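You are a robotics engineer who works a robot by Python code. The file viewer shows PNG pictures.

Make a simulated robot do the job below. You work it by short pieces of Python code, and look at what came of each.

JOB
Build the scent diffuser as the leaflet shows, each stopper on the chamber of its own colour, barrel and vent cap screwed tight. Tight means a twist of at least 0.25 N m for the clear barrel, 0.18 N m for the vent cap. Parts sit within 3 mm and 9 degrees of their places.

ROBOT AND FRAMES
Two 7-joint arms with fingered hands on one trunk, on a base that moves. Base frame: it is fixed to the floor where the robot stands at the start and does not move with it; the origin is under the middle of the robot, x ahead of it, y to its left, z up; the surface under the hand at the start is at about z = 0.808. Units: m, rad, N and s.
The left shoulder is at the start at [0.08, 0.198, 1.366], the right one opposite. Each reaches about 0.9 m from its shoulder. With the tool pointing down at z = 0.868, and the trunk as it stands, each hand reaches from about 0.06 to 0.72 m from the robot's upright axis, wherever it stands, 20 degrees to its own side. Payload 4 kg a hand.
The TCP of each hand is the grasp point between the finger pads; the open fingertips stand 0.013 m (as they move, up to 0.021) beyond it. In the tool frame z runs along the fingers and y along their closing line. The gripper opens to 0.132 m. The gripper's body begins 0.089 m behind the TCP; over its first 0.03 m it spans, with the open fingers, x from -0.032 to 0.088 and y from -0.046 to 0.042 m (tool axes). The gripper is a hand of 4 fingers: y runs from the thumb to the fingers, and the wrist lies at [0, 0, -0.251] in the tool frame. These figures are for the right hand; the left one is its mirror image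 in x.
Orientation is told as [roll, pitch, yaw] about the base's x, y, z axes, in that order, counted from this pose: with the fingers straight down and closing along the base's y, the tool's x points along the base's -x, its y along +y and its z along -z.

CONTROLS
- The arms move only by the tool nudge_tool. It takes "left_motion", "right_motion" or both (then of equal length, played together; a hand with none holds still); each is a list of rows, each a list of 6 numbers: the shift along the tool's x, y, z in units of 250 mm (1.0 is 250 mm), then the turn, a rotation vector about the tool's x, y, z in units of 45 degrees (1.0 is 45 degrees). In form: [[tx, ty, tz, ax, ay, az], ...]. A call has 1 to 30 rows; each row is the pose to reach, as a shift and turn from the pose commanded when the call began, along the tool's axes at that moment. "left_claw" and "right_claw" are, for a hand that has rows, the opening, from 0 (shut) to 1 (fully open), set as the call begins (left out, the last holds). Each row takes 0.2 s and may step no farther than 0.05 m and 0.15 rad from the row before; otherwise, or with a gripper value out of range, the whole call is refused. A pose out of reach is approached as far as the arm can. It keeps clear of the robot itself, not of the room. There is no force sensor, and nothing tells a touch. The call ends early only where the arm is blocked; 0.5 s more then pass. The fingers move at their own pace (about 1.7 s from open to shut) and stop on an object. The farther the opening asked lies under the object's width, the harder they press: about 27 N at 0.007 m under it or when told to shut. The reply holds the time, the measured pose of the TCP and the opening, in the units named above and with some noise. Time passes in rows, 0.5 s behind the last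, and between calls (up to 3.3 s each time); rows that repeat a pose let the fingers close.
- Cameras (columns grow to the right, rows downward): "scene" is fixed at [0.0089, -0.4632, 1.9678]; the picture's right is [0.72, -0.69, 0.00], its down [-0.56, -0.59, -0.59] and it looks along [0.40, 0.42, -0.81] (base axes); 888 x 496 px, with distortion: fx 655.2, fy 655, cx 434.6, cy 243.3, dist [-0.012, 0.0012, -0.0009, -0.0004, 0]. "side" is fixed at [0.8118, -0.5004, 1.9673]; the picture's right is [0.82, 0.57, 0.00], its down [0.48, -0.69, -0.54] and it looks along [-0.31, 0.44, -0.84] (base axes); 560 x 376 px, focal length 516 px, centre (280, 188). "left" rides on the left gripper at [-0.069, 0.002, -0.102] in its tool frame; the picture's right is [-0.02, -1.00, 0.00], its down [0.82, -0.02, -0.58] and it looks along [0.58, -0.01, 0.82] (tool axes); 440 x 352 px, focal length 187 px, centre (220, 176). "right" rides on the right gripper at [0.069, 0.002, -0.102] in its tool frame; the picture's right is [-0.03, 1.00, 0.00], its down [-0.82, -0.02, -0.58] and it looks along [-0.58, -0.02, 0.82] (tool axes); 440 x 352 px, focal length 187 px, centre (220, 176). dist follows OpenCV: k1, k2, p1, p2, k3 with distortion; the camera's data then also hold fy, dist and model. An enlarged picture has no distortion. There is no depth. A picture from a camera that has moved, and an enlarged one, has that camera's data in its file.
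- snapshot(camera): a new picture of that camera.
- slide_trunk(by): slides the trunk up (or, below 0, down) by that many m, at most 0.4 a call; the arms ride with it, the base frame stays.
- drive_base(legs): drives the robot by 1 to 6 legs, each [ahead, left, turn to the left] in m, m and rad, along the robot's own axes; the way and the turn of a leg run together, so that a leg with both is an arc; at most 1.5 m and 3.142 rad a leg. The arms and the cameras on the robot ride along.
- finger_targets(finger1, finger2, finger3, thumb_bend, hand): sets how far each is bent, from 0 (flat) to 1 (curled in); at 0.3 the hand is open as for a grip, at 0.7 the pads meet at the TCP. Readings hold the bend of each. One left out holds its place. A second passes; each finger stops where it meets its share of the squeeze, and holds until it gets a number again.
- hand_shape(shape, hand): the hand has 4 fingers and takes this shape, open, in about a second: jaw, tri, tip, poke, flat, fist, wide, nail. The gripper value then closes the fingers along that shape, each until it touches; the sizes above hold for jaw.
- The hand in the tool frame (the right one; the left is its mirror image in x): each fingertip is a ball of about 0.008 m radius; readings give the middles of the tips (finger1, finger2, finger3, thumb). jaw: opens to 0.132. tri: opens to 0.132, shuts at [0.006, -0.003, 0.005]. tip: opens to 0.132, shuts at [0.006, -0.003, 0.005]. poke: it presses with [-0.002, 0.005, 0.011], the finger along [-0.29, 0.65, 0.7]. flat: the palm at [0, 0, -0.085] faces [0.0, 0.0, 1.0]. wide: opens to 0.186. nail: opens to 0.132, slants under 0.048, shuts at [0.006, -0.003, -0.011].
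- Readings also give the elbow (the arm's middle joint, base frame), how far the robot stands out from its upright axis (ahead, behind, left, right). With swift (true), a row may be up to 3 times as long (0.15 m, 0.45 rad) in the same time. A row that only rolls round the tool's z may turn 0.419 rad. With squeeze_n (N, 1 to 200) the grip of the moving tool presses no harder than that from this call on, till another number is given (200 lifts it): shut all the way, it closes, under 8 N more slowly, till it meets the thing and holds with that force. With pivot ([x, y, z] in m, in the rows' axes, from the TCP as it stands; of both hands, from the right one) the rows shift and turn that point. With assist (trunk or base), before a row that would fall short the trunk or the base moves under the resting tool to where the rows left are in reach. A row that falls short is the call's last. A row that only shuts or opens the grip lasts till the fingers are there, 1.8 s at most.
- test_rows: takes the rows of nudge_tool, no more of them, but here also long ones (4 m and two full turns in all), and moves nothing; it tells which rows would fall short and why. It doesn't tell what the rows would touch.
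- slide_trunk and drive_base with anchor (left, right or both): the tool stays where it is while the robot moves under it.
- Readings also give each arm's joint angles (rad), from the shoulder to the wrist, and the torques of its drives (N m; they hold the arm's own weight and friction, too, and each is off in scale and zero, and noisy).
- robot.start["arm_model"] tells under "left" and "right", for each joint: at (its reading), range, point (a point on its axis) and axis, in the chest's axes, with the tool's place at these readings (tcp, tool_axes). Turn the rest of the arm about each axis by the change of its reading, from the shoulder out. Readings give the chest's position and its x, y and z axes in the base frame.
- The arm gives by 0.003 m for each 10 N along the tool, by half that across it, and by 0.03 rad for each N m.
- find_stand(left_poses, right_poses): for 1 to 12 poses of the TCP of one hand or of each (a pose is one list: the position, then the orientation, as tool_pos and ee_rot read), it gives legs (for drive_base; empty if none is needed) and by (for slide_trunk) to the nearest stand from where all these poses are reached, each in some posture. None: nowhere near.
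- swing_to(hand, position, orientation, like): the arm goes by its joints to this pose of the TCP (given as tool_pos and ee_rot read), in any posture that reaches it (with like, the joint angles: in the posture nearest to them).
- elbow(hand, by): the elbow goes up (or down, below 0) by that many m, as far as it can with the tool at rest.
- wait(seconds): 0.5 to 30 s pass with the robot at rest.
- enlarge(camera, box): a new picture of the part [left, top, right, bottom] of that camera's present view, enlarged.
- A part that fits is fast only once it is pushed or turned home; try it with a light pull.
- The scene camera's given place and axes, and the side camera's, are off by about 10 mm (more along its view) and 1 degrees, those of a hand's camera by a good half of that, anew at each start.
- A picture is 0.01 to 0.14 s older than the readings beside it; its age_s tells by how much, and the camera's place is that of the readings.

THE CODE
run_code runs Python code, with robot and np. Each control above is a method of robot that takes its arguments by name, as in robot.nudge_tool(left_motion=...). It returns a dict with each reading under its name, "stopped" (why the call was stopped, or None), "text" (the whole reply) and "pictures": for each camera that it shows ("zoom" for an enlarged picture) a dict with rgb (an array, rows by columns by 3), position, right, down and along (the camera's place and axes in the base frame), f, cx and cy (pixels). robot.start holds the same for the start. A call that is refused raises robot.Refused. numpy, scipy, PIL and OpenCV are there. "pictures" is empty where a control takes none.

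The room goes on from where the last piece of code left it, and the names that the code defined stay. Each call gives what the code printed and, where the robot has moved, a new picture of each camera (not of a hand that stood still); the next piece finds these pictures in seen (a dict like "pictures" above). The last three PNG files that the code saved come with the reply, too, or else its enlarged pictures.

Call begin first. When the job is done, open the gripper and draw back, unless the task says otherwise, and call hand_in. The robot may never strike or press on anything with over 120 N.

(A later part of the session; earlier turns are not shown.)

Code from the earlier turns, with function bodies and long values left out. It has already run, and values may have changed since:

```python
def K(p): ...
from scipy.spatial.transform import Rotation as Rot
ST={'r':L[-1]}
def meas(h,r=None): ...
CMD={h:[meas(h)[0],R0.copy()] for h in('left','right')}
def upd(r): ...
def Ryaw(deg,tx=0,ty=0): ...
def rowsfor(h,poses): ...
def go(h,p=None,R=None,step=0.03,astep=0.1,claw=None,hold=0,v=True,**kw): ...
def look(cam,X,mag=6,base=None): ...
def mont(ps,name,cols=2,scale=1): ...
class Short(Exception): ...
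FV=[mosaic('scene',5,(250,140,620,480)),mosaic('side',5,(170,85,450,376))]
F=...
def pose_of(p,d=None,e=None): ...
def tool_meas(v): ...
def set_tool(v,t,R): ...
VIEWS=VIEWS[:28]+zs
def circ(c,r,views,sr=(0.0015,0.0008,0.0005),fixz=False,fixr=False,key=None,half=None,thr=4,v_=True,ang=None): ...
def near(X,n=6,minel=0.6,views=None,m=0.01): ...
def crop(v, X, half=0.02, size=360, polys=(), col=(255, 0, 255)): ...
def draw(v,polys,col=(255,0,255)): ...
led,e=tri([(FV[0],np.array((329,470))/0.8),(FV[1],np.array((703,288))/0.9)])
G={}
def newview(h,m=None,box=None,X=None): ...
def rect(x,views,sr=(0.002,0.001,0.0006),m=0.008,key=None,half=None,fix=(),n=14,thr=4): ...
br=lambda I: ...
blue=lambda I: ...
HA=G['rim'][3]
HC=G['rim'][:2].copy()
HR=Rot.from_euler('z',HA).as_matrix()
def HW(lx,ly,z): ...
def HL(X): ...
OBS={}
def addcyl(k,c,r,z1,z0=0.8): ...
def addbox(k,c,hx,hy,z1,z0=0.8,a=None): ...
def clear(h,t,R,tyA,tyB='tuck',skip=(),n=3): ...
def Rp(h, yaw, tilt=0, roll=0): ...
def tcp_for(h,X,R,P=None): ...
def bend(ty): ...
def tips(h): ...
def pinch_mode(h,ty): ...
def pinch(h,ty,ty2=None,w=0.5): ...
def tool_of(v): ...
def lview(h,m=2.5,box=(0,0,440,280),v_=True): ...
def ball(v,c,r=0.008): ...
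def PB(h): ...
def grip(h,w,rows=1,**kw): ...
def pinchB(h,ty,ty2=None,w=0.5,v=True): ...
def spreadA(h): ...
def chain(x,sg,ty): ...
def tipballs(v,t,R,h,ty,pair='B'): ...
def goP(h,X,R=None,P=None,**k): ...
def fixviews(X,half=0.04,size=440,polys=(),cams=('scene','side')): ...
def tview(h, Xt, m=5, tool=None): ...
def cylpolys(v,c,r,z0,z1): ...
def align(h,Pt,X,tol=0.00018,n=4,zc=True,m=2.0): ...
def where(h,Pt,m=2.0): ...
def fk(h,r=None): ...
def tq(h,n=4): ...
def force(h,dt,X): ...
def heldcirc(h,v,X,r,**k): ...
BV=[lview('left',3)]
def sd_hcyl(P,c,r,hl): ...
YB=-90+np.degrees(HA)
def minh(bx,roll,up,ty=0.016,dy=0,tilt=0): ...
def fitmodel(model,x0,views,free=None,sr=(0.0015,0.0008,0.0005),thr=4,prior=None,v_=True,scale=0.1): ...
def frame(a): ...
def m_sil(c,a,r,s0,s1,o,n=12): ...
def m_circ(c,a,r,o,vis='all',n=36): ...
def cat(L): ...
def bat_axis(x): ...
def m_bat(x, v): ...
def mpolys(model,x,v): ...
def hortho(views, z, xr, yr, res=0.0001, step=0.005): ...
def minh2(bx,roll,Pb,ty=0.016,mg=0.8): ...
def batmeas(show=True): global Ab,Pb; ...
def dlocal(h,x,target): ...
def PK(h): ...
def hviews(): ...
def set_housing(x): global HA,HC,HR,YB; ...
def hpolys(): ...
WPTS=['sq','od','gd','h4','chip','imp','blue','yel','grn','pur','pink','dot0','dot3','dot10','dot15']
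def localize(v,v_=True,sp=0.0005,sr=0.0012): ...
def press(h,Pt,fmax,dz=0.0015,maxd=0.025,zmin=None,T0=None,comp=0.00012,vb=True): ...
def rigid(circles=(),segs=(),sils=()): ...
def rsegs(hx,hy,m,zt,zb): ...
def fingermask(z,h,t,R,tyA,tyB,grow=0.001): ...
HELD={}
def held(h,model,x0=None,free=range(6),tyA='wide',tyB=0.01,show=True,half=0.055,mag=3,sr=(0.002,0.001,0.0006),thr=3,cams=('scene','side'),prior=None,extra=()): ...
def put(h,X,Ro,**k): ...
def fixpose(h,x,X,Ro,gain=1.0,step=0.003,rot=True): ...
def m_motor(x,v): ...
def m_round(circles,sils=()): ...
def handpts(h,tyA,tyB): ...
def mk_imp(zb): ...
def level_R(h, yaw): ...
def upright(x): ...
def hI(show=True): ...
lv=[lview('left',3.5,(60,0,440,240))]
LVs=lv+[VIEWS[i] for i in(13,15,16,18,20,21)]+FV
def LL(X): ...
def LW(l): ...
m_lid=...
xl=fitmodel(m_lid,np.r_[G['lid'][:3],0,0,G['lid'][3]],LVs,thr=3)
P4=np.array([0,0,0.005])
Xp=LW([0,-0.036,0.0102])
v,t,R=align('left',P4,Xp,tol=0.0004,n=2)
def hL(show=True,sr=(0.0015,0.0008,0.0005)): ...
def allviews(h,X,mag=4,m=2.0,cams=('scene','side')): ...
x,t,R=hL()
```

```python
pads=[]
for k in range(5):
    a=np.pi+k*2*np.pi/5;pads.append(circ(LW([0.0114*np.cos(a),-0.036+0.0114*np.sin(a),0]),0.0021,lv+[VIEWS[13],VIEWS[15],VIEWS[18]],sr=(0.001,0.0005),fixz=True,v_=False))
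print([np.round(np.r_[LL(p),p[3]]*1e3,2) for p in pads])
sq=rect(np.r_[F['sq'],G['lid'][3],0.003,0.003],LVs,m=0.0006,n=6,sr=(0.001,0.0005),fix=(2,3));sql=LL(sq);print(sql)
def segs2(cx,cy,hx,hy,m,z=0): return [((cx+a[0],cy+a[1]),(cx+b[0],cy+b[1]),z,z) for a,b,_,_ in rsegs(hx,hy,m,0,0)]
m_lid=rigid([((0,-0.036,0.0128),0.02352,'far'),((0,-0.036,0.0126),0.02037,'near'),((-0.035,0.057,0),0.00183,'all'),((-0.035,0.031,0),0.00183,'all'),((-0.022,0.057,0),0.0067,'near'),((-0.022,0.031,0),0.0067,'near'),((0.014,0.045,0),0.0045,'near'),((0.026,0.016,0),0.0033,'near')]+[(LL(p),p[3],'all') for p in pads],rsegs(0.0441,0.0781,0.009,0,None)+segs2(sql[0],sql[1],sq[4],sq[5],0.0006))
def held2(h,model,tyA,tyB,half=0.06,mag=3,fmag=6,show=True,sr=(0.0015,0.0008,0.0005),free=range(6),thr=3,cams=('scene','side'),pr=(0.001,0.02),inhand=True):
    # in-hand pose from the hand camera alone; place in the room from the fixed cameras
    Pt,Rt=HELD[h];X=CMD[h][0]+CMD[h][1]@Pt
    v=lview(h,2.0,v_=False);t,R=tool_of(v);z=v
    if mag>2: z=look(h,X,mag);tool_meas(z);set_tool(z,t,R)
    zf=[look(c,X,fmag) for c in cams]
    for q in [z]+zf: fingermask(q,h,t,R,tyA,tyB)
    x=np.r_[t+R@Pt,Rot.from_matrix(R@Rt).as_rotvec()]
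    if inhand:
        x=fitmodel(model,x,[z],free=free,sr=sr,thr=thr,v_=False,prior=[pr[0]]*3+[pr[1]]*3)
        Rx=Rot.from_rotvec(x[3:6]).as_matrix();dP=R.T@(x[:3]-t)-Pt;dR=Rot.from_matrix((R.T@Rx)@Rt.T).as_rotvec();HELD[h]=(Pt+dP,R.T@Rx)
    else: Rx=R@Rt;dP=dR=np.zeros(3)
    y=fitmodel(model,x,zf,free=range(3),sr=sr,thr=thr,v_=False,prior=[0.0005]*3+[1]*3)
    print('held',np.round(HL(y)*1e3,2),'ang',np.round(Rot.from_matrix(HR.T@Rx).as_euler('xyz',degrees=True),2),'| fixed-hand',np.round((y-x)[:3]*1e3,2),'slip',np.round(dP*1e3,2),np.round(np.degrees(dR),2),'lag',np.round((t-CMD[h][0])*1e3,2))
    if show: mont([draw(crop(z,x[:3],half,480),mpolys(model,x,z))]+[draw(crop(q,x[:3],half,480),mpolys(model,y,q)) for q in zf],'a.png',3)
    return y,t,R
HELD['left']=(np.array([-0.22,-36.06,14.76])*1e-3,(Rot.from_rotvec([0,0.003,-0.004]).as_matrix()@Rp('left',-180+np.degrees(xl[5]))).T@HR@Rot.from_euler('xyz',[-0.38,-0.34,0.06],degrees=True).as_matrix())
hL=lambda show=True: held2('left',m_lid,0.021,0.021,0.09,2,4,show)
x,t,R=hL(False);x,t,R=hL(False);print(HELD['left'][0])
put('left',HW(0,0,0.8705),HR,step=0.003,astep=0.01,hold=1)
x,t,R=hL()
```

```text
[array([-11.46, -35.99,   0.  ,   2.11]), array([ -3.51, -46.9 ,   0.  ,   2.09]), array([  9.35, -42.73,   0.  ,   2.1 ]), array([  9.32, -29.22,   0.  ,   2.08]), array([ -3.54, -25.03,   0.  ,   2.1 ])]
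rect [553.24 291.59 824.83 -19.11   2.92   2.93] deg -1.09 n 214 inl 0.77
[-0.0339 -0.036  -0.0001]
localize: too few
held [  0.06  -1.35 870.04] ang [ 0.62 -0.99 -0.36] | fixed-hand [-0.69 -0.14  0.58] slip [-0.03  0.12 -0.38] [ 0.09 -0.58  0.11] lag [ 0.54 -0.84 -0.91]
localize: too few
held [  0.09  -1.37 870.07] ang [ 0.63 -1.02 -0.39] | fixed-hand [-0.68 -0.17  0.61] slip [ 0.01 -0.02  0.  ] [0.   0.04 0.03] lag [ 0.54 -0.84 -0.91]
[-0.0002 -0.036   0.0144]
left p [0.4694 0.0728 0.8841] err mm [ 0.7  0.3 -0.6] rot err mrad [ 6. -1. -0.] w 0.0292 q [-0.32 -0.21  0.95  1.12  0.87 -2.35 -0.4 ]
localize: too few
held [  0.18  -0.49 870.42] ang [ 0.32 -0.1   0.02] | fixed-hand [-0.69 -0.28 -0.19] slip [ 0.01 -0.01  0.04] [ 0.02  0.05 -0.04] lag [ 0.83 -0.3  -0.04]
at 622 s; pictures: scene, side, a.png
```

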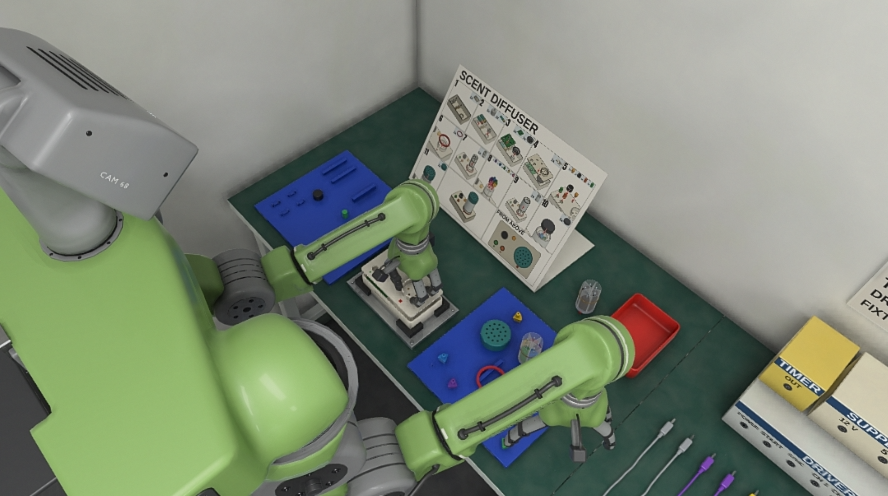

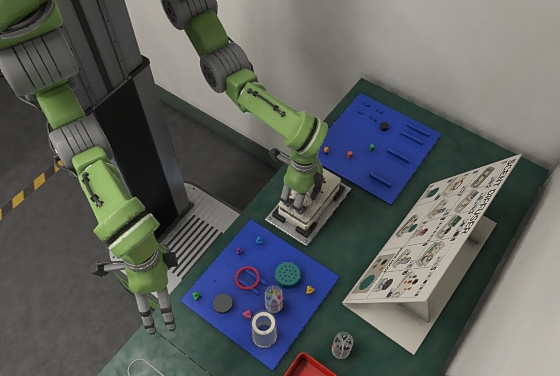

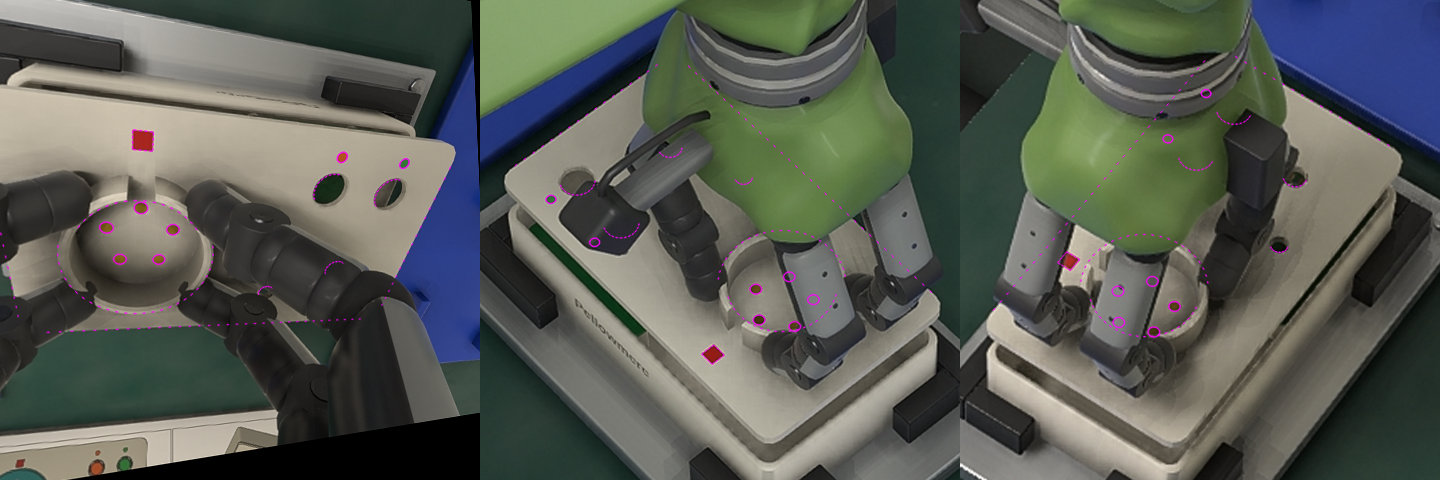

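```python
T0=tq('left',3)
for z in(0.864,0.859,0.8565,0.8545,0.853,0.8515,0.850):
    fixpose('left',x,HW(0.0001,-0.0001,z),HR,step=0.002,rot=z>0.858)
    x,t,R=hL();Fz=force('left',tq('left',2)-T0,t);print('F',np.round(Fz,1))
    if Fz[2]<-3 or np.abs(x[3:5]).max()>0.03 or x[2]>z+0.0013: break
```

```text
localize: too few
held [  0.43   0.27 864.2 ] ang [ 0.2  -0.12 -0.38] | fixed-hand [-1.07 -0.41 -0.55] slip [0.41 0.07 0.06] [-0.12  0.03  0.42] lag [1.13 0.2  0.37]
F [-0.1 -0.   0.5]
localize: too few
held [  0.42   0.21 858.8 ] ang [-0.45  0.29  0.1 ] | fixed-hand [-0.17 -0.12 -0.07] slip [ 0.01 -0.02  0.04] [ 0.04 -0.06 -0.05] lag [0.63 0.31 0.04]
F [ 0.2 -0.   0. ]
localize: too few
held [ -1.23  -0.26 856.54] ang [-0.49  0.23  0.02] | fixed-hand [0.14 0.02 0.06] slip [-0.01  0.03 -0.02] [-0.02 -0.03  0.04] lag [-1.05  0.08 -0.05]
F [-0.2  0.   0.8]
localize: too few
held [  0.45  -0.12 854.69] ang [-0.51  0.25  0.08] | fixed-hand [ 0.37 -0.35 -0.37] slip [-0.07  0.01 -0.08] [-0.07  0.01  0.01] lag [-0.81  0.41  0.47]
F [ 0.2 -0.1 -0. ]
localize: too few
held [ -0.04  -0.68 852.84] ang [-0.54  0.23  0.09] | fixed-hand [-0.71 -1.02 -0.03] slip [ 0.05 -0.    0.03] [ 0.02  0.   -0.01] lag [0.07 0.52 0.03]
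F [ 0.1 -0.   0.1]
localize: too few
held [  0.45   0.21 851.38] ang [-0.27  0.35 -0.  ] | fixed-hand [-0.04 -0.4  -0.11] slip [ 0.03 -0.04 -0.07] [ 0.21 -0.1   0.05] lag [-0.29  0.16 -0.12]
F [ 1.9  0.2 -0.6]
localize: too few
held [  0.37  -0.04 850.69] ang [-0.02  0.01  0.09] | fixed-hand [ 0.55 -0.26 -0.05] slip [ 0.01 -0.02 -0.18] [ 0.27  0.28 -0.12] lag [-0.66  0.05  0.34]
F [ 1.3 -0.  -1.6]
at 635 s; pictures: scene, left, side, a.png
```

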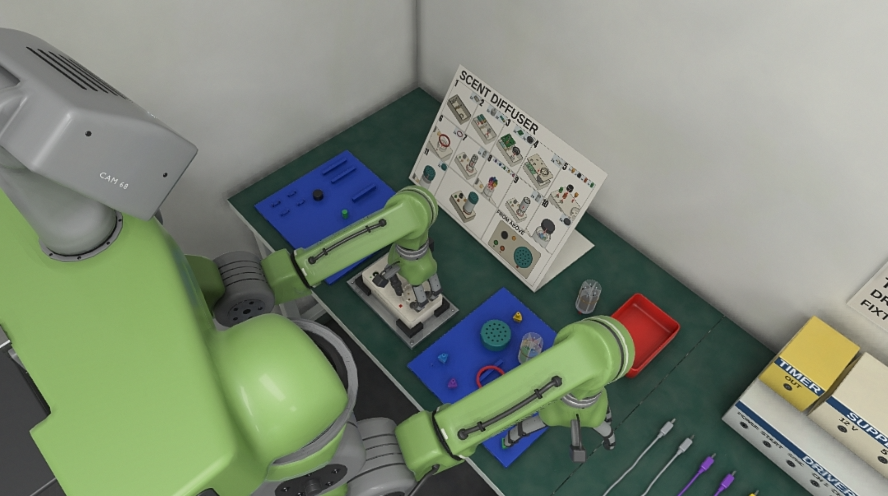

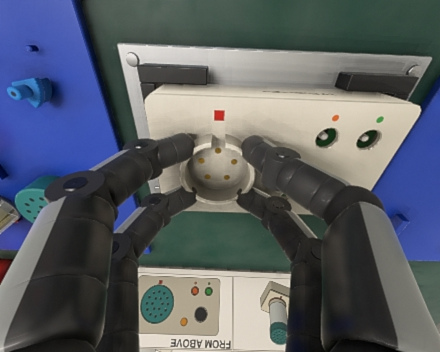

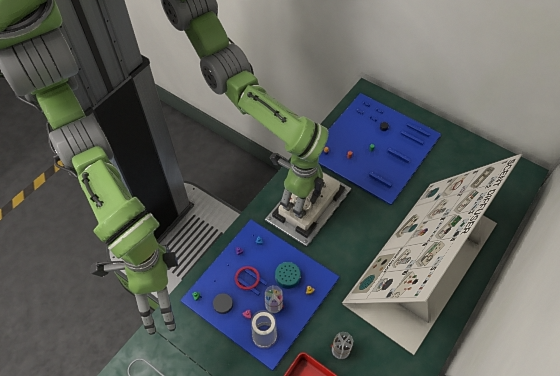

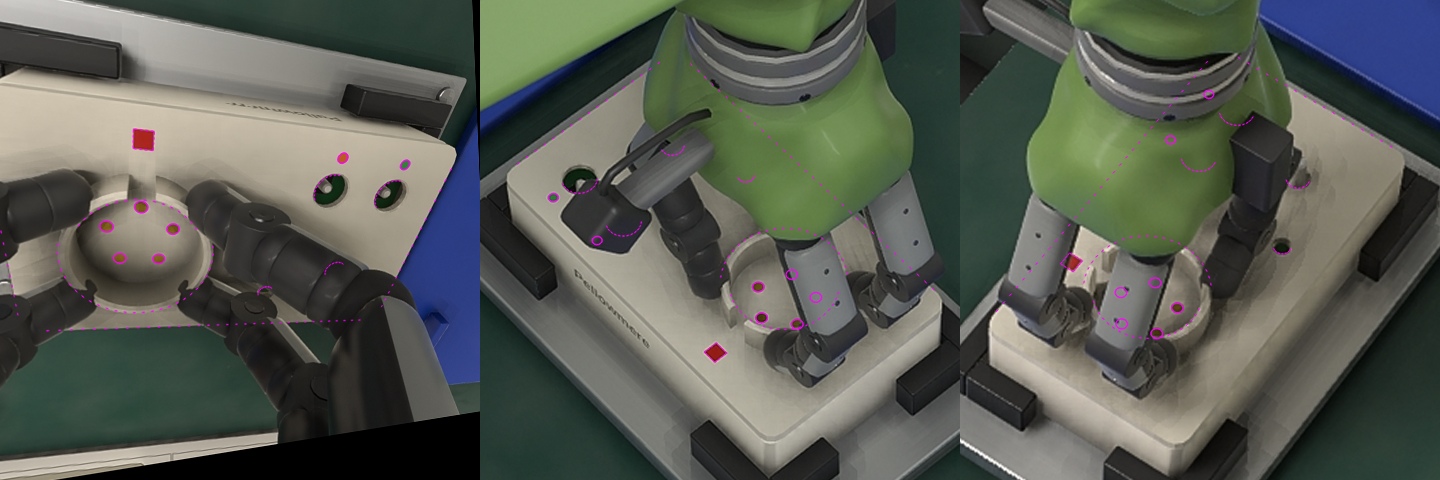

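```python
c0=press('left',P4,14,dz=0.0012,maxd=0.012,T0=T0)
x,t,R=hL(False)
go('left',np.r_[CMD['left'][0][:2],c0[2]-0.0005],step=0.002,hold=1,v=False)
grip('left',0.046)
go('left',CMD['left'][0]+[0,0,0.06],step=0.008,v=False)
go('left',[0.47,0.26,0.94],Ryaw(-180),hold=1)
zf=hviews();xl2=fitmodel(m_lid,np.r_[HW(0,0,0.850),0,0,HA],zf,thr=3);print(HL(xl2)*1e3,np.degrees(xl2[3:]))
mont([crop(look('scene',HW(-0.044,0.04,0.848)),HW(-0.044,0.04,0.848),0.04,500),crop(look('scene',HW(-0.044,-0.05,0.848)),HW(-0.03,-0.06,0.848),0.04,500),crop(look('side',HW(0.03,-0.06,0.848)),HW(0.03,-0.06,0.848),0.04,500)],'a.png',3)
```

```text
cmd/meas/fk z:F  858.5/860.1/861.5:(2,0,-3.8) 857.3/860.2/861.1:(3,-0,-6.1) 856.1/860.0/860.3:(4,-0,-8.8) 854.9/859.9/860.4:(3,-2,-10.8) 853.7/859.8/860.9:(2,-1,-11.7) 852.5/859.6/860.6:(2,-1,-12.9) 851.3/859.4/859.5:(3,-1,-15.2)
localize: too few
held [  0.04   0.03 850.82] ang [ 0.16 -0.05  0.08] | fixed-hand [ 0.16 -0.92  0.1 ] slip [-0.12 -0.01 -0.89] [ 0.06 -0.26 -0.01] lag [0.58 0.61 7.75]
tips [[-18.0, 31.0, 5.2], [17.9, 34.9, 5.4], [18.1, -33.0, 5.1], [-18.4, -30.7, 4.8]] w 0.0483
left p [0.4691 0.261  0.9393] err mm [-0.9  1.  -0.7] rot err mrad [ 4. -1.  3.] w 0.046 q [ 0.16 -0.3   1.12  1.16  1.07 -2.62 -0.65]
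fit [468.31 108.72 850.78  -1.55   1.79 -16.83] n [255, 235] inl 0.6
[ -0.8975   0.2082 850.7786] [-0.0889  0.1023 -0.9643]
at 653 s; pictures: scene, left, side, a.png
```

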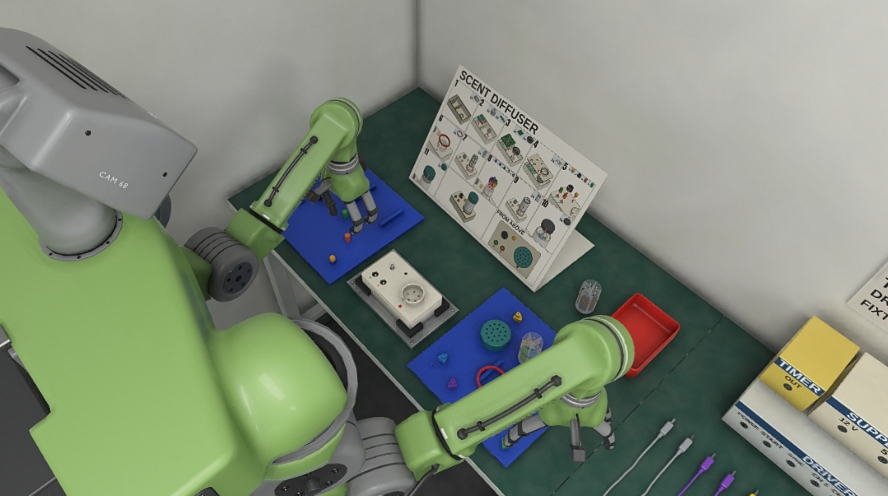

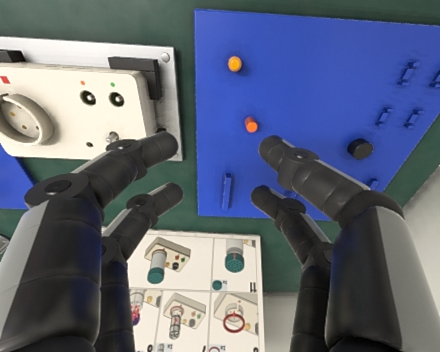

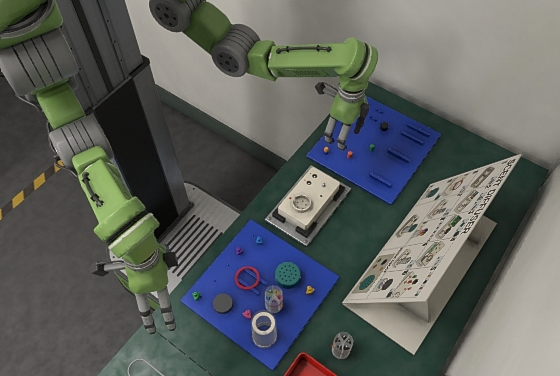

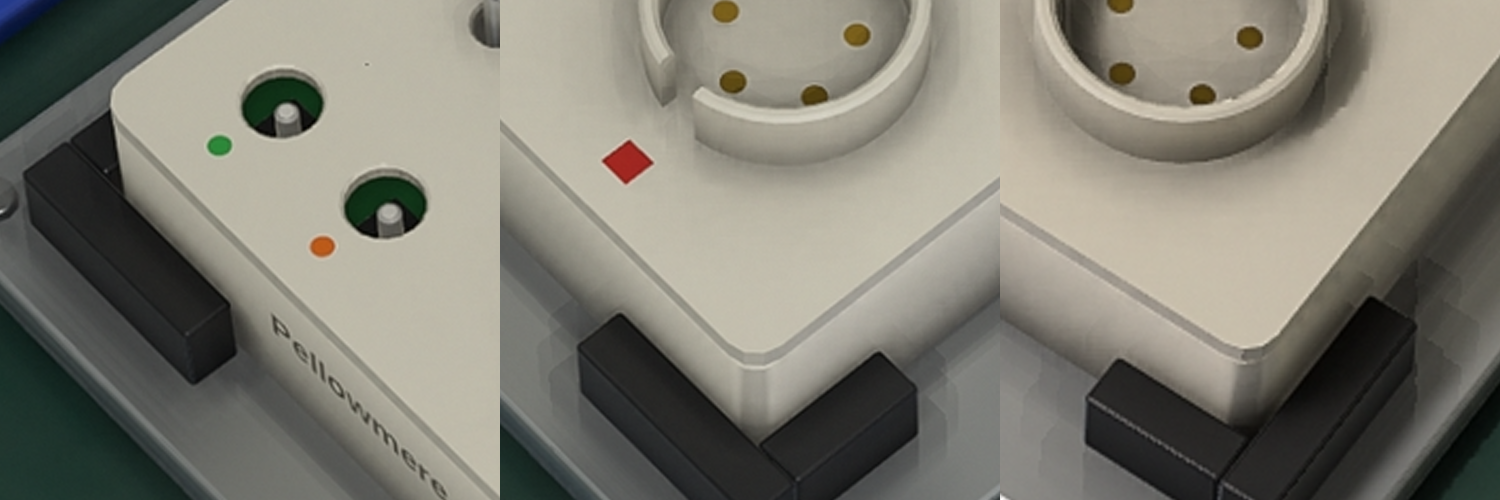

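```python
def set_lid(x):
    global HC,HA,HR,YB,ZL
    HC=x[:2].copy();HA=x[5];HR=Rot.from_euler('z',HA).as_matrix();YB=-90+np.degrees(HA);ZL=x[2]
    G['top']=np.r_[HC,ZL,HA,0.0441,0.0781];addbox('lidin',HW(0,0,0),0.044,0.078,ZL);addcyl('collarin',HW(0,-0.036,0),0.0235,ZL+0.013);addcyl('shaftin',HW(0.014,0.045,0),0.003,0.862)
    print('lid',np.round(x[:3]*1e3,2),np.round(np.degrees(x[3:]),2))
def relid(zf=None):
    zf=zf or hviews();x=fitmodel(m_lid,np.r_[HC,ZL,0,0,HA],zf,thr=3,v_=False);set_lid(x);return x
set_lid(xl2);STATIC=[('top',br),('matL',blue),('matR',blue)]
for k in list(OBS):
    if k.startswith(('wall','post','clip','plate','inbat')) or k in('floor','seat','motor','shaft','pcbin','potin','lid','collar','imp'): del OBS[k]
addbox('lidrails',G['lid'],0.044,0.078,0.822)
upd(robot.hand_shape(shape='poke',hand='left'))
R=Rp('left',-180);Xc=HW(0,0.006,ZL)
goP('left',Xc+[0,0,0.05],R,PK('left'));goP('left',Xc+[0,0,0.003],R,PK('left'),step=0.008,hold=1)
c0=press('left',PK('left'),33,dz=0.002,maxd=0.028,zmin=0.843);print(tips('left')[3])
zf=hviews();y=fitmodel(m_lid,xl2,zf,thr=3)
go('left',c0+[0,0,0.06],step=0.008,v=False)
go('left',[0.47,0.26,0.94],Ryaw(-180),hold=1)
xl2=relid()
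```

```text
lid [468.31 108.72 850.78] [-0.09  0.1  -0.96]
left p [0.4679 0.1136 0.9147] err mm [-0.5 -1.1  0.1] rot err mrad [12. -1.  4.] w 0.0001 q [-0.22 -0.31  1.11  1.1   0.94 -2.45 -0.4 ]
left p [0.4688 0.1148 0.8675] err mm [ 0.4  0.1 -0.1] rot err mrad [ 8. -2.  4.] w 0.0001 q [-0.22 -0.26  0.96  1.12  0.82 -2.28 -0.53]
 allow a turn about the tool's z of: [2.443, -3.665]
trunk travel left (down, up): [-0.765, 0.075]
robot x, y, heading: [0.0023, 0.0022, -0.0]
stands out: [0.525, 0.275, 0.277, 0.408]
chest position: [-0.0014, 0.0, 1.3505]
chest axes: [[1.0, 0.0, 0.0013], [0.0, 1.0, 0.0005], [-0.0013, -0.0005, 1.0]]
Traceback (most recent call last):
  File "code76", line 16, in <module>
    c0=press('left',PK('left'),33,dz=0.002,maxd=0.028,zmin=0.843);print(tips('left')[3])
  File "code53", line 6, in press
    go(h,CMD[h][0]+np.r_[dxy,-dz],step=0.001,hold=1,v=False)
    ~~^^^^^^^^^^^^^^^^^^^^^^^^^^^^^^^^^^^^^^^^^^^^^^^^^^^^^^
  File "code6", line 33, in go
    r=play(h,ps,claw,**kw)
  File "code13", line 14, in play
    CMD[h]=list(meas(h));print(r['text'][-300:] if not head else '');raise Short(h)
                                                                     ^^^^^^^^^^^^^^
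Short: left
at 672 s; pictures: scene, left, side
```

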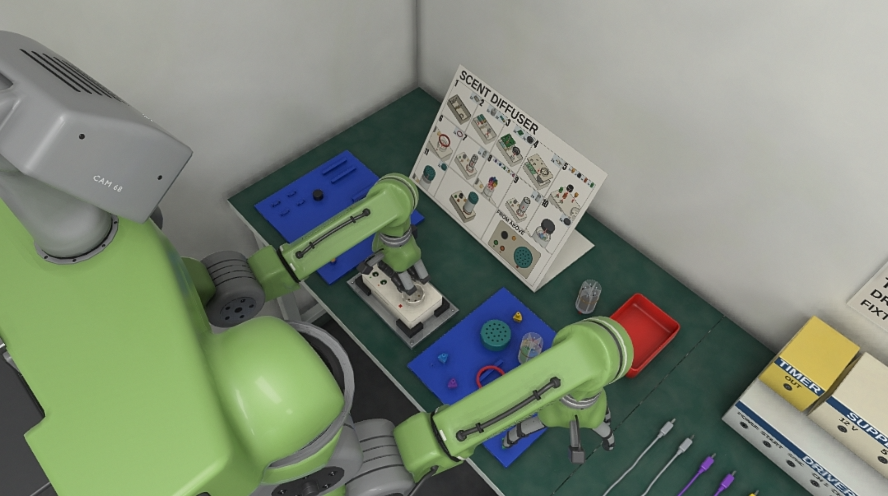

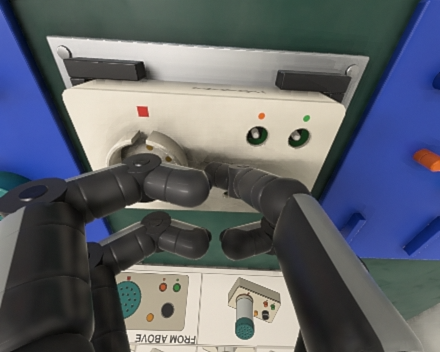

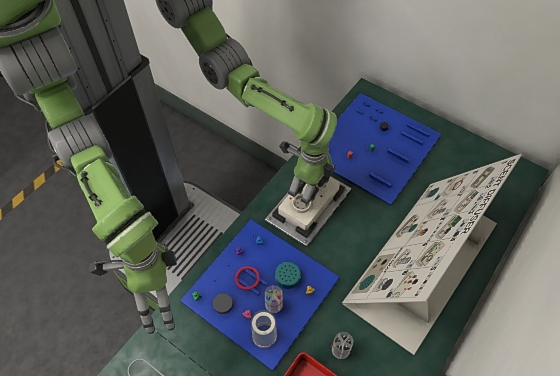

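```python
zf=hviews();y=fitmodel(m_lid,xl2,zf,thr=3);print(ST['r']['left_joint torques'],tips('left')[3])
R=CMD['left'][1]
r=upd(robot.nudge_tool(left_motion=[list(map(float,np.r_[R.T@np.array([0,0,0.008*k])/0.25,0,0,0])) for k in range(1,11)]))
def resync(h,n=4):
    # estimate the commanded pose in free air from a few small moves
    CMD[h]=list(meas(h));E=[];Q=[]
    for k in range(n):
        go(h,CMD[h][0]+[0.004*(-1)**k,0.004*(-1)**(k//2),0],hold=1,v=False);v=newview(h);t,R=v['tool'];E.append(t-CMD[h][0]);Q.append(Rot.from_matrix(R@CMD[h][1].T).as_rotvec())
    CMD[h]=[CMD[h][0]+np.mean(E,0),Rot.from_rotvec(np.mean(Q,0)).as_matrix()@CMD[h][1]];print('resync',np.round(np.mean(E,0)*1e3,2),np.round(np.std(E,0)*1e3,2),np.round(np.mean(Q,0)*1e3,1))
resync('left')
LIM={'d':0.015}
def play(h,poses,claw=None,**kw):
    for i in range(0,len(poses),24):
        ch=poses[i:i+24]
        a={h+'_motion':rowsfor(h,ch)}
        if claw is not None: a[h+'_claw']=float(claw)
        r=upd(robot.nudge_tool(**a,**kw))
        head=r['text'].split('clock:')[0].strip()
        if head: print('NOTE:',head[:400])
        p,R=meas(h)
        far=np.linalg.norm(p-ch[-1][0])>0.022 or Rot.from_matrix(R@ch[-1][1].T).magnitude()>0.12
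        if r.get('stopped') or far or 'short' in head:
            print('wanted',ch[-1][0],'got',p);CMD[h]=list(meas(h));raise Short(h)
        CMD[h]=[np.array(ch[-1][0],float),ch[-1][1].copy()]
    return r
upd(robot.hand_shape(shape='jaw',hand='left'))
go('left',[0.45,0.26,0.92],Ryaw(-180),hold=1)
xl2=relid()
go('left',[0.43,0.275,0.89],Ryaw(-180),hold=1);lvw=[lview('left',3)]
ledv=[look('left',led,6)];tool_meas(ledv[0]);set_tool(ledv[0],*tool_of(lvw[0]));ledv+=[look(c,led) for c in('scene','side')]+[VIEWS[2],VIEWS[3],VIEWS[22]]
mont([crop(z,led-[0,0,0.008],0.02,290) for z in ledv],'a.png',6)
```

```text
fit [468.96 108.57 850.71  -1.08  -2.94 -18.77] n [184, 167] inl 0.54
[-1.01, -1.09, -0.96, -1.67, 0.86, 1.04, -0.08] [-0.0001  0.0007  0.0035]
resync [-0.78 -0.46 -0.1 ] [0.86 0.55 0.24] [0.4 0.7 1.3]
left p [0.4526 0.2601 0.9179] err mm [ 2.6  0.1 -2.1] rot err mrad [-4. -1. -7.] w 0.1317 q [ 0.17 -0.37  1.1   1.22  1.01 -2.53 -0.74]
lid [468.25 109.55 850.85] [-0.05 -0.01 -0.95]
left p [0.43   0.2744 0.8882] err mm [ 0.  -0.6 -1.8] rot err mrad [-6. -1. -7.] w 0.1317 q [ 0.22 -0.41  1.    1.3   0.94 -2.43 -0.86]
loc [-0.68 -0.05  0.32 -0.43  0.76 -0.43] n 97 0 med 0.111
tool by vision - cmd [ 0.17 -0.25 -0.66] [-4.5 -1.9 -6.6]
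at 680 s; pictures: scene, left, side, a.png
```

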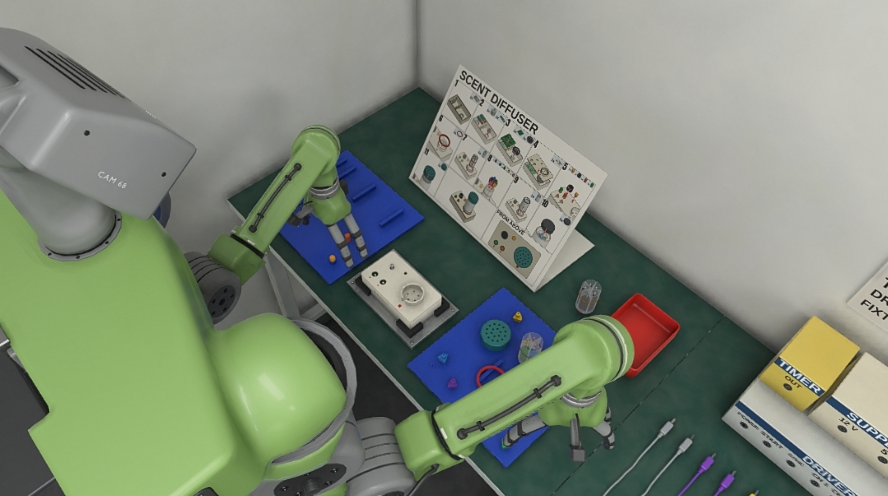

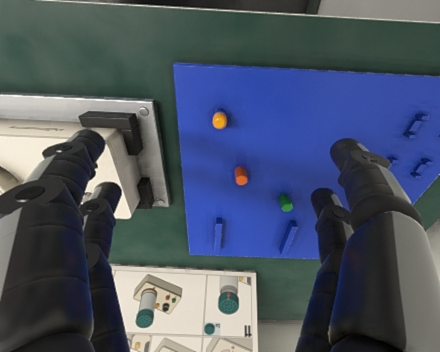

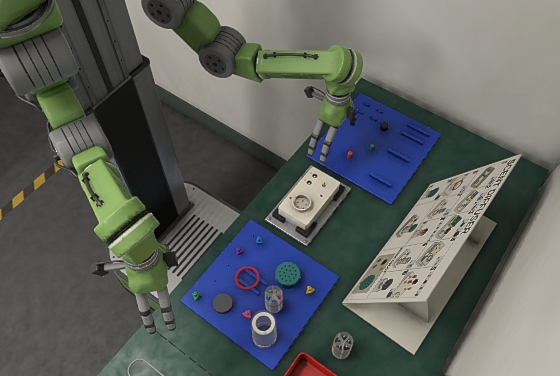

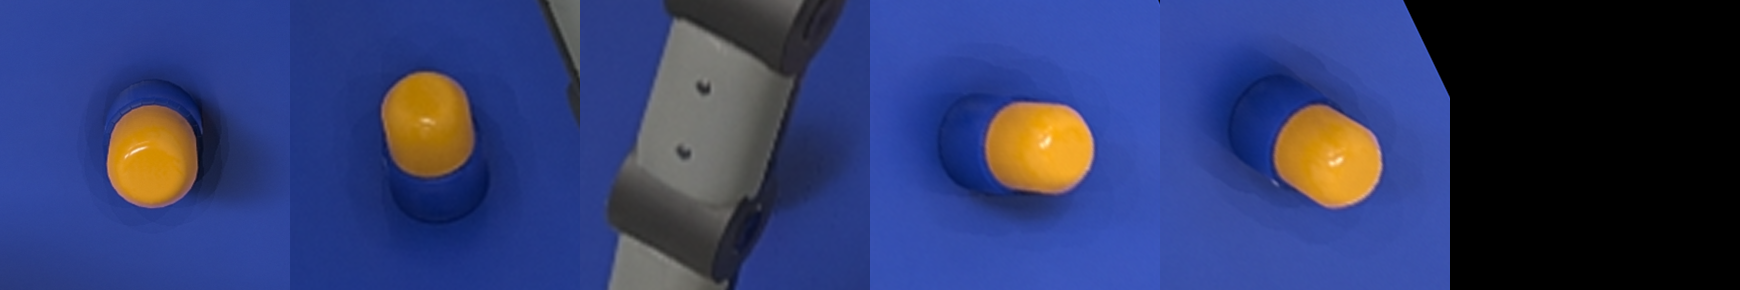

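```python
def mk_cyl(r,zb,zs,rt=None,ztop=0):
    # origin on the axis; straight side from zb to zs; top circle optional
    return rigid([((0,0,zb),r,'near')]+([((0,0,ztop),rt,'far')] if rt else []),(),[((0,0),r,zb+0.001,zs)])
lq=[ledv[0],ledv[1],FV[1]]+ledv[3:5]+[VIEWS[i] for i in(13,16,21)]
def m_ledp(q,v): return rigid([((0,0,0),q[6],'near'),((0,0,q[7]),q[8],'far')],(),[((0,0),q[6],0.001,0.007)])(q[:6],v)
xq=fitmodel(m_ledp,[0.4167,0.274,0.8175,0,0,0,0.006,0.011,0.005],lq,free=[0,1,2,6,7,8],sr=(0.002,0.001,0.0006))
def m_btnp(q,v): return rigid([((0,0,0),q[6]-0.0001,'far'),((0,0,q[7]),q[6],'near')],(),[((0,0),q[6],-0.012,-0.002)])(q[:6],v)
xo=fitmodel(m_btnp,np.r_[G['ob'][:3],0,0,0,0.006,-0.019],near(G['ob'][:3],8)+FV,free=[0,1,2,6,7],sr=(0.0012,0.0008,0.0005))
xg=fitmodel(m_btnp,np.r_[G['gb'][:3],0,0,0,0.006,-0.019],near(G['gb'][:3],8)+FV,free=[0,1,2,6,7],sr=(0.0012,0.0008,0.0005))
xk=fitmodel(m_btnp,np.r_[G['knob'][:3],0,0,0,0.012,-0.0145],near(G['knob'][:3],8)+FV+BV,free=[0,1,2,6,7],sr=(0.0012,0.0008,0.0005),thr=2)
mont([draw(crop(z,xq[:3]+[0,0,0.005],0.018,290),mpolys(m_ledp,xq,z)) for z in lq[:3]]+[draw(crop(z,x_[:3]-[0,0,0.008],0.022,290),mpolys(m_btnp,x_,z)) for z,x_ in((FV[0],xo),(FV[1],xg),(FV[1],xk))],'a.png',6)
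def scan(h,X,ty,skip=(),yaws=range(-300,30,15),tyA='wide',tilt=0):
    out=[]
    for yaw in yaws:
        R=Rp(h,yaw,tilt);c=clear(h,np.array(X[:3])-R@PB(h),R,tyA,ty,skip=skip,n=1)[0];out.append('%d:%.0f%s'%(yaw,c[0],c[1][:4]))
    print(' '.join(out))
sk=['lidin','matL']
scan('left',HW(0.026,0.016,ZL+0.0095),0.0165,sk);addcyl('ledin',HW(0.026,0.016,0),0.006,ZL+0.013)
scan('left',HW(0.014,0.045,ZL+0.012),0.0225,sk+['shaftin']);addcyl('knobin',HW(0.014,0.045,0),0.012,ZL+0.018)
scan('left',HW(-0.022,0.031,ZL+0.0095),0.0165,sk);addcyl('obin',HW(-0.022,0.031,0),0.006,ZL+0.012)
scan('left',HW(-0.022,0.057,ZL+0.0095),0.0165,sk)
for k in('ledin','knobin','obin'):del OBS[k]
print('picks');scan('left',xq[:3]+[0,0,0.007],0.018,['led']);scan('left',xk[:3]-[0,0,0.003],0.024,['knob','matL']);scan('left',xo[:3]-[0,0,0.003],0.018,['ob','led']);scan('left',xg[:3]-[0,0,0.003],0.018,['gb','ob','knob','led'])
```

```text
Traceback (most recent call last):
  File "code78", line 7, in <module>
    xq=fitmodel(m_ledp,[0.4167,0.274,0.8175,0,0,0,0.006,0.011,0.005],lq,free=[0,1,2,6,7,8],sr=(0.002,0.001,0.0006))
  File "code38", line 18, in fitmodel
    s=least_squares(f,x[free],x_scale=1e-3,loss='cauchy',f_scale=scale);x[free]=s.x
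  File "code38", line 14, in f
    P,N,T,m=model(y,v);nn=np.cross(d[ok],T[ok]);nn/=np.linalg.norm(nn,axis=1)[:,None]+1e-12
                                         ~^^^^
IndexError: boolean index did not match indexed array along axis 0; size of axis is 66 but size of corresponding boolean axis is 64
at 680 s; pictures: none, as the robot has not moved
```

```python
_rigid=rigid
def rigidn(circles=(),sils=(),n=32):
    def model(x,v):
        o,_=pose_of(v);R=Rot.from_rotvec(x[3:6]).as_matrix();t=x[:3];a=R[:,2];L=[]
        for c,r,vis in circles: L+=m_circ(t+R@np.array(c),a,r,o,vis,n=n)
        for c,r,z0,z1 in sils: L+=m_sil(t+R@np.r_[c,0],a,r,z0,z1,o,10)
        return cat(L)
    return model
def m_ledp(q,v): return rigidn([((0,0,0),q[6],'near'),((0,0,q[7]),q[8],'far')],[((0,0),q[6],0.001,0.007)])(q[:6],v)
xq=fitmodel(m_ledp,[0.4167,0.274,0.8175,0,0,0,0.006,0.011,0.005],lq,free=[0,1,2,6,7,8],sr=(0.002,0.001,0.0006))
def m_btnp(q,v): return rigidn([((0,0,0),q[6]-0.0001,'far'),((0,0,q[7]),q[6],'near')],[((0,0),q[6],-0.012,-0.002)])(q[:6],v)
xo=fitmodel(m_btnp,np.r_[G['ob'][:3],0,0,0,0.006,-0.019],near(G['ob'][:3],8)+FV,free=[0,1,2,6,7],sr=(0.0012,0.0008,0.0005))
xg=fitmodel(m_btnp,np.r_[G['gb'][:3],0,0,0,0.006,-0.019],near(G['gb'][:3],8)+FV,free=[0,1,2,6,7],sr=(0.0012,0.0008,0.0005))
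xk=fitmodel(m_btnp,np.r_[G['knob'][:3],0,0,0,0.012,-0.0145],near(G['knob'][:3],8)+FV+BV,free=[0,1,2,6,7],sr=(0.0012,0.0008,0.0005),thr=2)
mont([draw(crop(z,xq[:3]+[0,0,0.005],0.018,290),mpolys(m_ledp,xq,z)) for z in lq[:3]]+[draw(crop(z,x_[:3]-[0,0,0.008],0.022,290),mpolys(m_btnp,x_,z)) for z,x_ in((FV[0],xo),(FV[1],xg),(FV[1],xk))],'a.png',6)
def scan(h,X,ty,skip=(),yaws=range(-300,30,15),tyA='wide',tilt=0):
    out=[]
    for yaw in yaws:
        R=Rp(h,yaw,tilt);c=clear(h,np.array(X[:3])-R@PB(h),R,tyA,ty,skip=skip,n=1)[0];out.append('%d:%.0f%s'%(yaw,c[0],c[1][:4]))
    print(' '.join(out))
sk=['lidin','matL']
scan('left',HW(0.026,0.016,ZL+0.0095),0.0165,sk);addcyl('ledin',HW(0.026,0.016,0),0.006,ZL+0.013)
scan('left',HW(0.014,0.045,ZL+0.012),0.0225,sk+['shaftin']);addcyl('knobin',HW(0.014,0.045,0),0.012,ZL+0.018)
scan('left',HW(-0.022,0.031,ZL+0.0095),0.0165,sk);addcyl('obin',HW(-0.022,0.031,0),0.006,ZL+0.012)
scan('left',HW(-0.022,0.057,ZL+0.0095),0.0165,sk)
for k in('ledin','knobin','obin'):del OBS[k]
print('picks');scan('left',xq[:3]+[0,0,0.007],0.018,['led']);scan('left',xk[:3]-[0,0,0.003],0.024,['knob','matL']);scan('left',xo[:3]-[0,0,0.003],0.018,['ob','led']);scan('left',xg[:3]-[0,0,0.003],0.018,['gb','ob','knob','led'])
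```

```text
fit [416.9  275.12 818.66   0.     0.     0.     6.03   8.44   5.92] n [48, 50, 48, 49, 49, 49, 25, 46] inl 0.79
fit [477.82 299.48 826.91   0.     0.     0.     6.   -17.76] n [45, 45, 44, 47, 46, 47, 31, 47, 49, 47] inl 0.73
fit [515.66 355.88 827.08   0.     0.     0.     6.   -17.95] n [42, 44, 48, 48, 35, 47, 45, 43, 44, 46] inl 0.67
fit [506.03 444.72 822.77   0.     0.     0.    11.77 -13.92] n [49, 46, 44, 49, 47, 47, 47, 47, 50, 47, 45, 47, 47] inl 0.67
-300:9shaf -285:14shaf -270:19shaf -255:14coll -240:7coll -225:3coll -210:1coll -195:2coll -180:3shaf -165:-1shaf -150:-1shaf -135:3shaf -120:9shaf -105:14shaf -90:19shaf -75:14coll -60:7coll -45:3coll -30:1coll -15:2coll 0:3shaf 15:-1shaf
-300:6ledi -285:12ledi -270:17ledi -255:22ledi -240:22ledi -225:16ledi -210:11ledi -195:5ledi -180:-2ledi -165:-6ledi -150:-6ledi -135:-1ledi -120:6ledi -105:12ledi -90:17ledi -75:22ledi -60:22ledi -45:13coll -30:9coll -15:5ledi 0:-2ledi 15:-6ledi
-300:9ledi -285:3knob -270:-4knob -255:-8knob -240:-7knob -225:-2knob -210:5knob -195:12knob -180:12coll -165:9coll -150:11coll -135:14coll -120:9ledi -105:3knob -90:-4knob -75:-8knob -60:-7knob -45:-2knob -30:5knob -15:12knob 0:12coll 15:9coll
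-300:-7knob -285:-8knob -270:-5knob -255:2knob -240:8obin -225:4obin -210:-1obin -195:-6obin -180:-7obin -165:-5obin -150:-0obin -135:-2knob -120:-7knob -105:-8knob -90:-5knob -75:2knob -60:8obin -45:4obin -30:-1obin -15:-6obin 0:-7obin 15:-5obin
picks
-300:9matL -285:9matL -270:9matL -255:9matL -240:9matL -225:9matL -210:9matL -195:9matL -180:9matL -165:8lidi -150:-16lidi -135:-16lidi -120:-4lidi -105:9matL -90:9matL -75:9matL -60:9matL -45:9matL -30:9matL -15:-10lidi 0:-16lidi 15:-11lidi
-300:-2crad -285:-4crad -270:1crad -255:7crad -240:13crad -225:19crad -210:25crad -195:26crad -180:20crad -165:13crad -150:6crad -135:1crad -120:-2crad -105:-4crad -90:1crad -75:7crad -60:13crad -45:19crad -30:20gb -15:8gb 0:8lidr 15:8lidr
-300:7matL -285:7matL -270:7matL -255:7matL -240:7matL -225:7matL -210:7matL -195:7matL -180:-0lidi -165:-5lidi -150:-3lidi -135:7matL -120:7matL -105:7matL -90:7matL -75:7matL -60:7matL -45:4lidi -30:-4lidi -15:-5lidi 0:1lidi 15:7matL
-300:3lidr -285:1lidr -270:1lidr -255:1lidr -240:3lidr -225:6lidr -210:7matL -195:7matL -180:7matL -165:7matL -150:7matL -135:6lidr -120:3lidr -105:1lidr -90:1lidr -75:1lidr -60:3lidr -45:6lidr -30:7matL -15:7matL 0:7matL 15:7matL
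at 680 s; pictures: a.png
```

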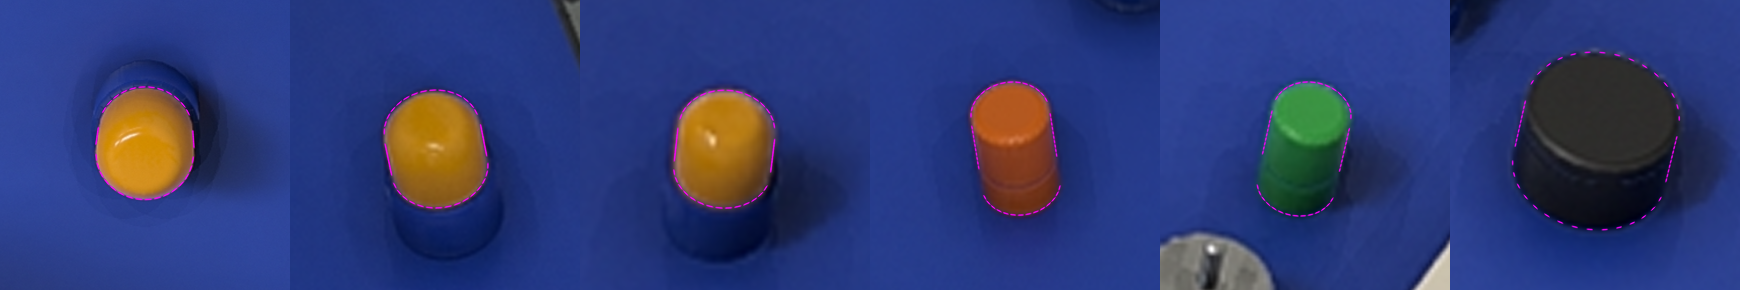

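```python
def pickB(h,Xp,yaw,r,gap=0.004,sq=0.0034,lift=0.028,tilt=0,look_only=False):
    R=Rp(h,yaw,tilt);ty=r+0.008+gap
    pinchB(h,ty,v=False)
    goP(h,Xp+[0,0,0.05],R,v=False);goP(h,Xp+[0,0,0.02],step=0.01,hold=1,v=False)
    v,t,R=align(h,PB(h),Xp+[0,0,0.02],tol=0.0005,n=2)
    go(h,CMD[h][0]+[0,0,-0.019],step=0.005,hold=1,v=False)
    v,t,R=align(h,PB(h),Xp,tol=0.0003,n=3)
    d=Xp-(t+R@PB(h))
    if abs(d[2])>0.0005: go(h,CMD[h][0]+[0,0,d[2]],hold=1,v=False)
    if look_only: return v,t,R
    pinchB(h,r+0.008-sq,w=1.0)
    v=lview(h,2,v_=False);t,R=tool_of(v)
    go(h,CMD[h][0]+[0,0,lift],step=0.003,hold=2,v=False)
    return v,t,R
def sethold(h,t,R,x): HELD[h]=(R.T@(x[:3]-t),R.T@Rot.from_rotvec(x[3:6]).as_matrix())
go('left',[0.43,0.275,0.90],Ryaw(-90),v=False)
grip('left',0.022);spreadA('left')
v,t,R=pickB('left',np.r_[xq[:2],0.8245],-90,0.006)
sethold('left',t,R,xq)
m_led=rigidn([((0,0,0),0.00603,'near'),((0,0,0.00844),0.00592,'far')],[((0,0),0.00603,0.001,0.007)])
x,t,R=held('left',m_led,None,free=range(3),tyB=0.0115,half=0.022,mag=6,sr=(0.002,0.001,0.0005))
```

```text
tips [[-17.8, 11.1, 3.4], [18.4, 9.6, 2.8], [18.2, -10.9, 2.8], [-17.0, -15.2, 4.1]] w 0.0195
 align [-0.36  0.75  1.  ] rot [-2.7  0.1 -5. ]
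 align [-0.07  0.35 -0.25] rot [-2.3 -0.2 -4.5]
 align [-0.27 -0.37 -1.13] rot [-2.6  0.5 -5.2]
 align [ 0.09  0.55 -0.14] rot [-2.5  0.2 -5.2]
 align [ 0.1   0.79 -0.16] rot [-2.5  0.2 -5. ]
tips [[-17.9, 104.5, -13.5], [17.9, 10.9, 4.7], [17.8, -11.5, 4.9], [-18.5, -98.2, -10.5]] [0.0, 0.68, 0.67, 0.17]
held local [-54.55 164.25 846.35] ang [ 0.01 -0.02  0.93] | in hand [18.19 -0.56 10.87] lag [ 0.48 -1.45 -1.  ]
at 700 s; pictures: scene, left, side, a.png
```

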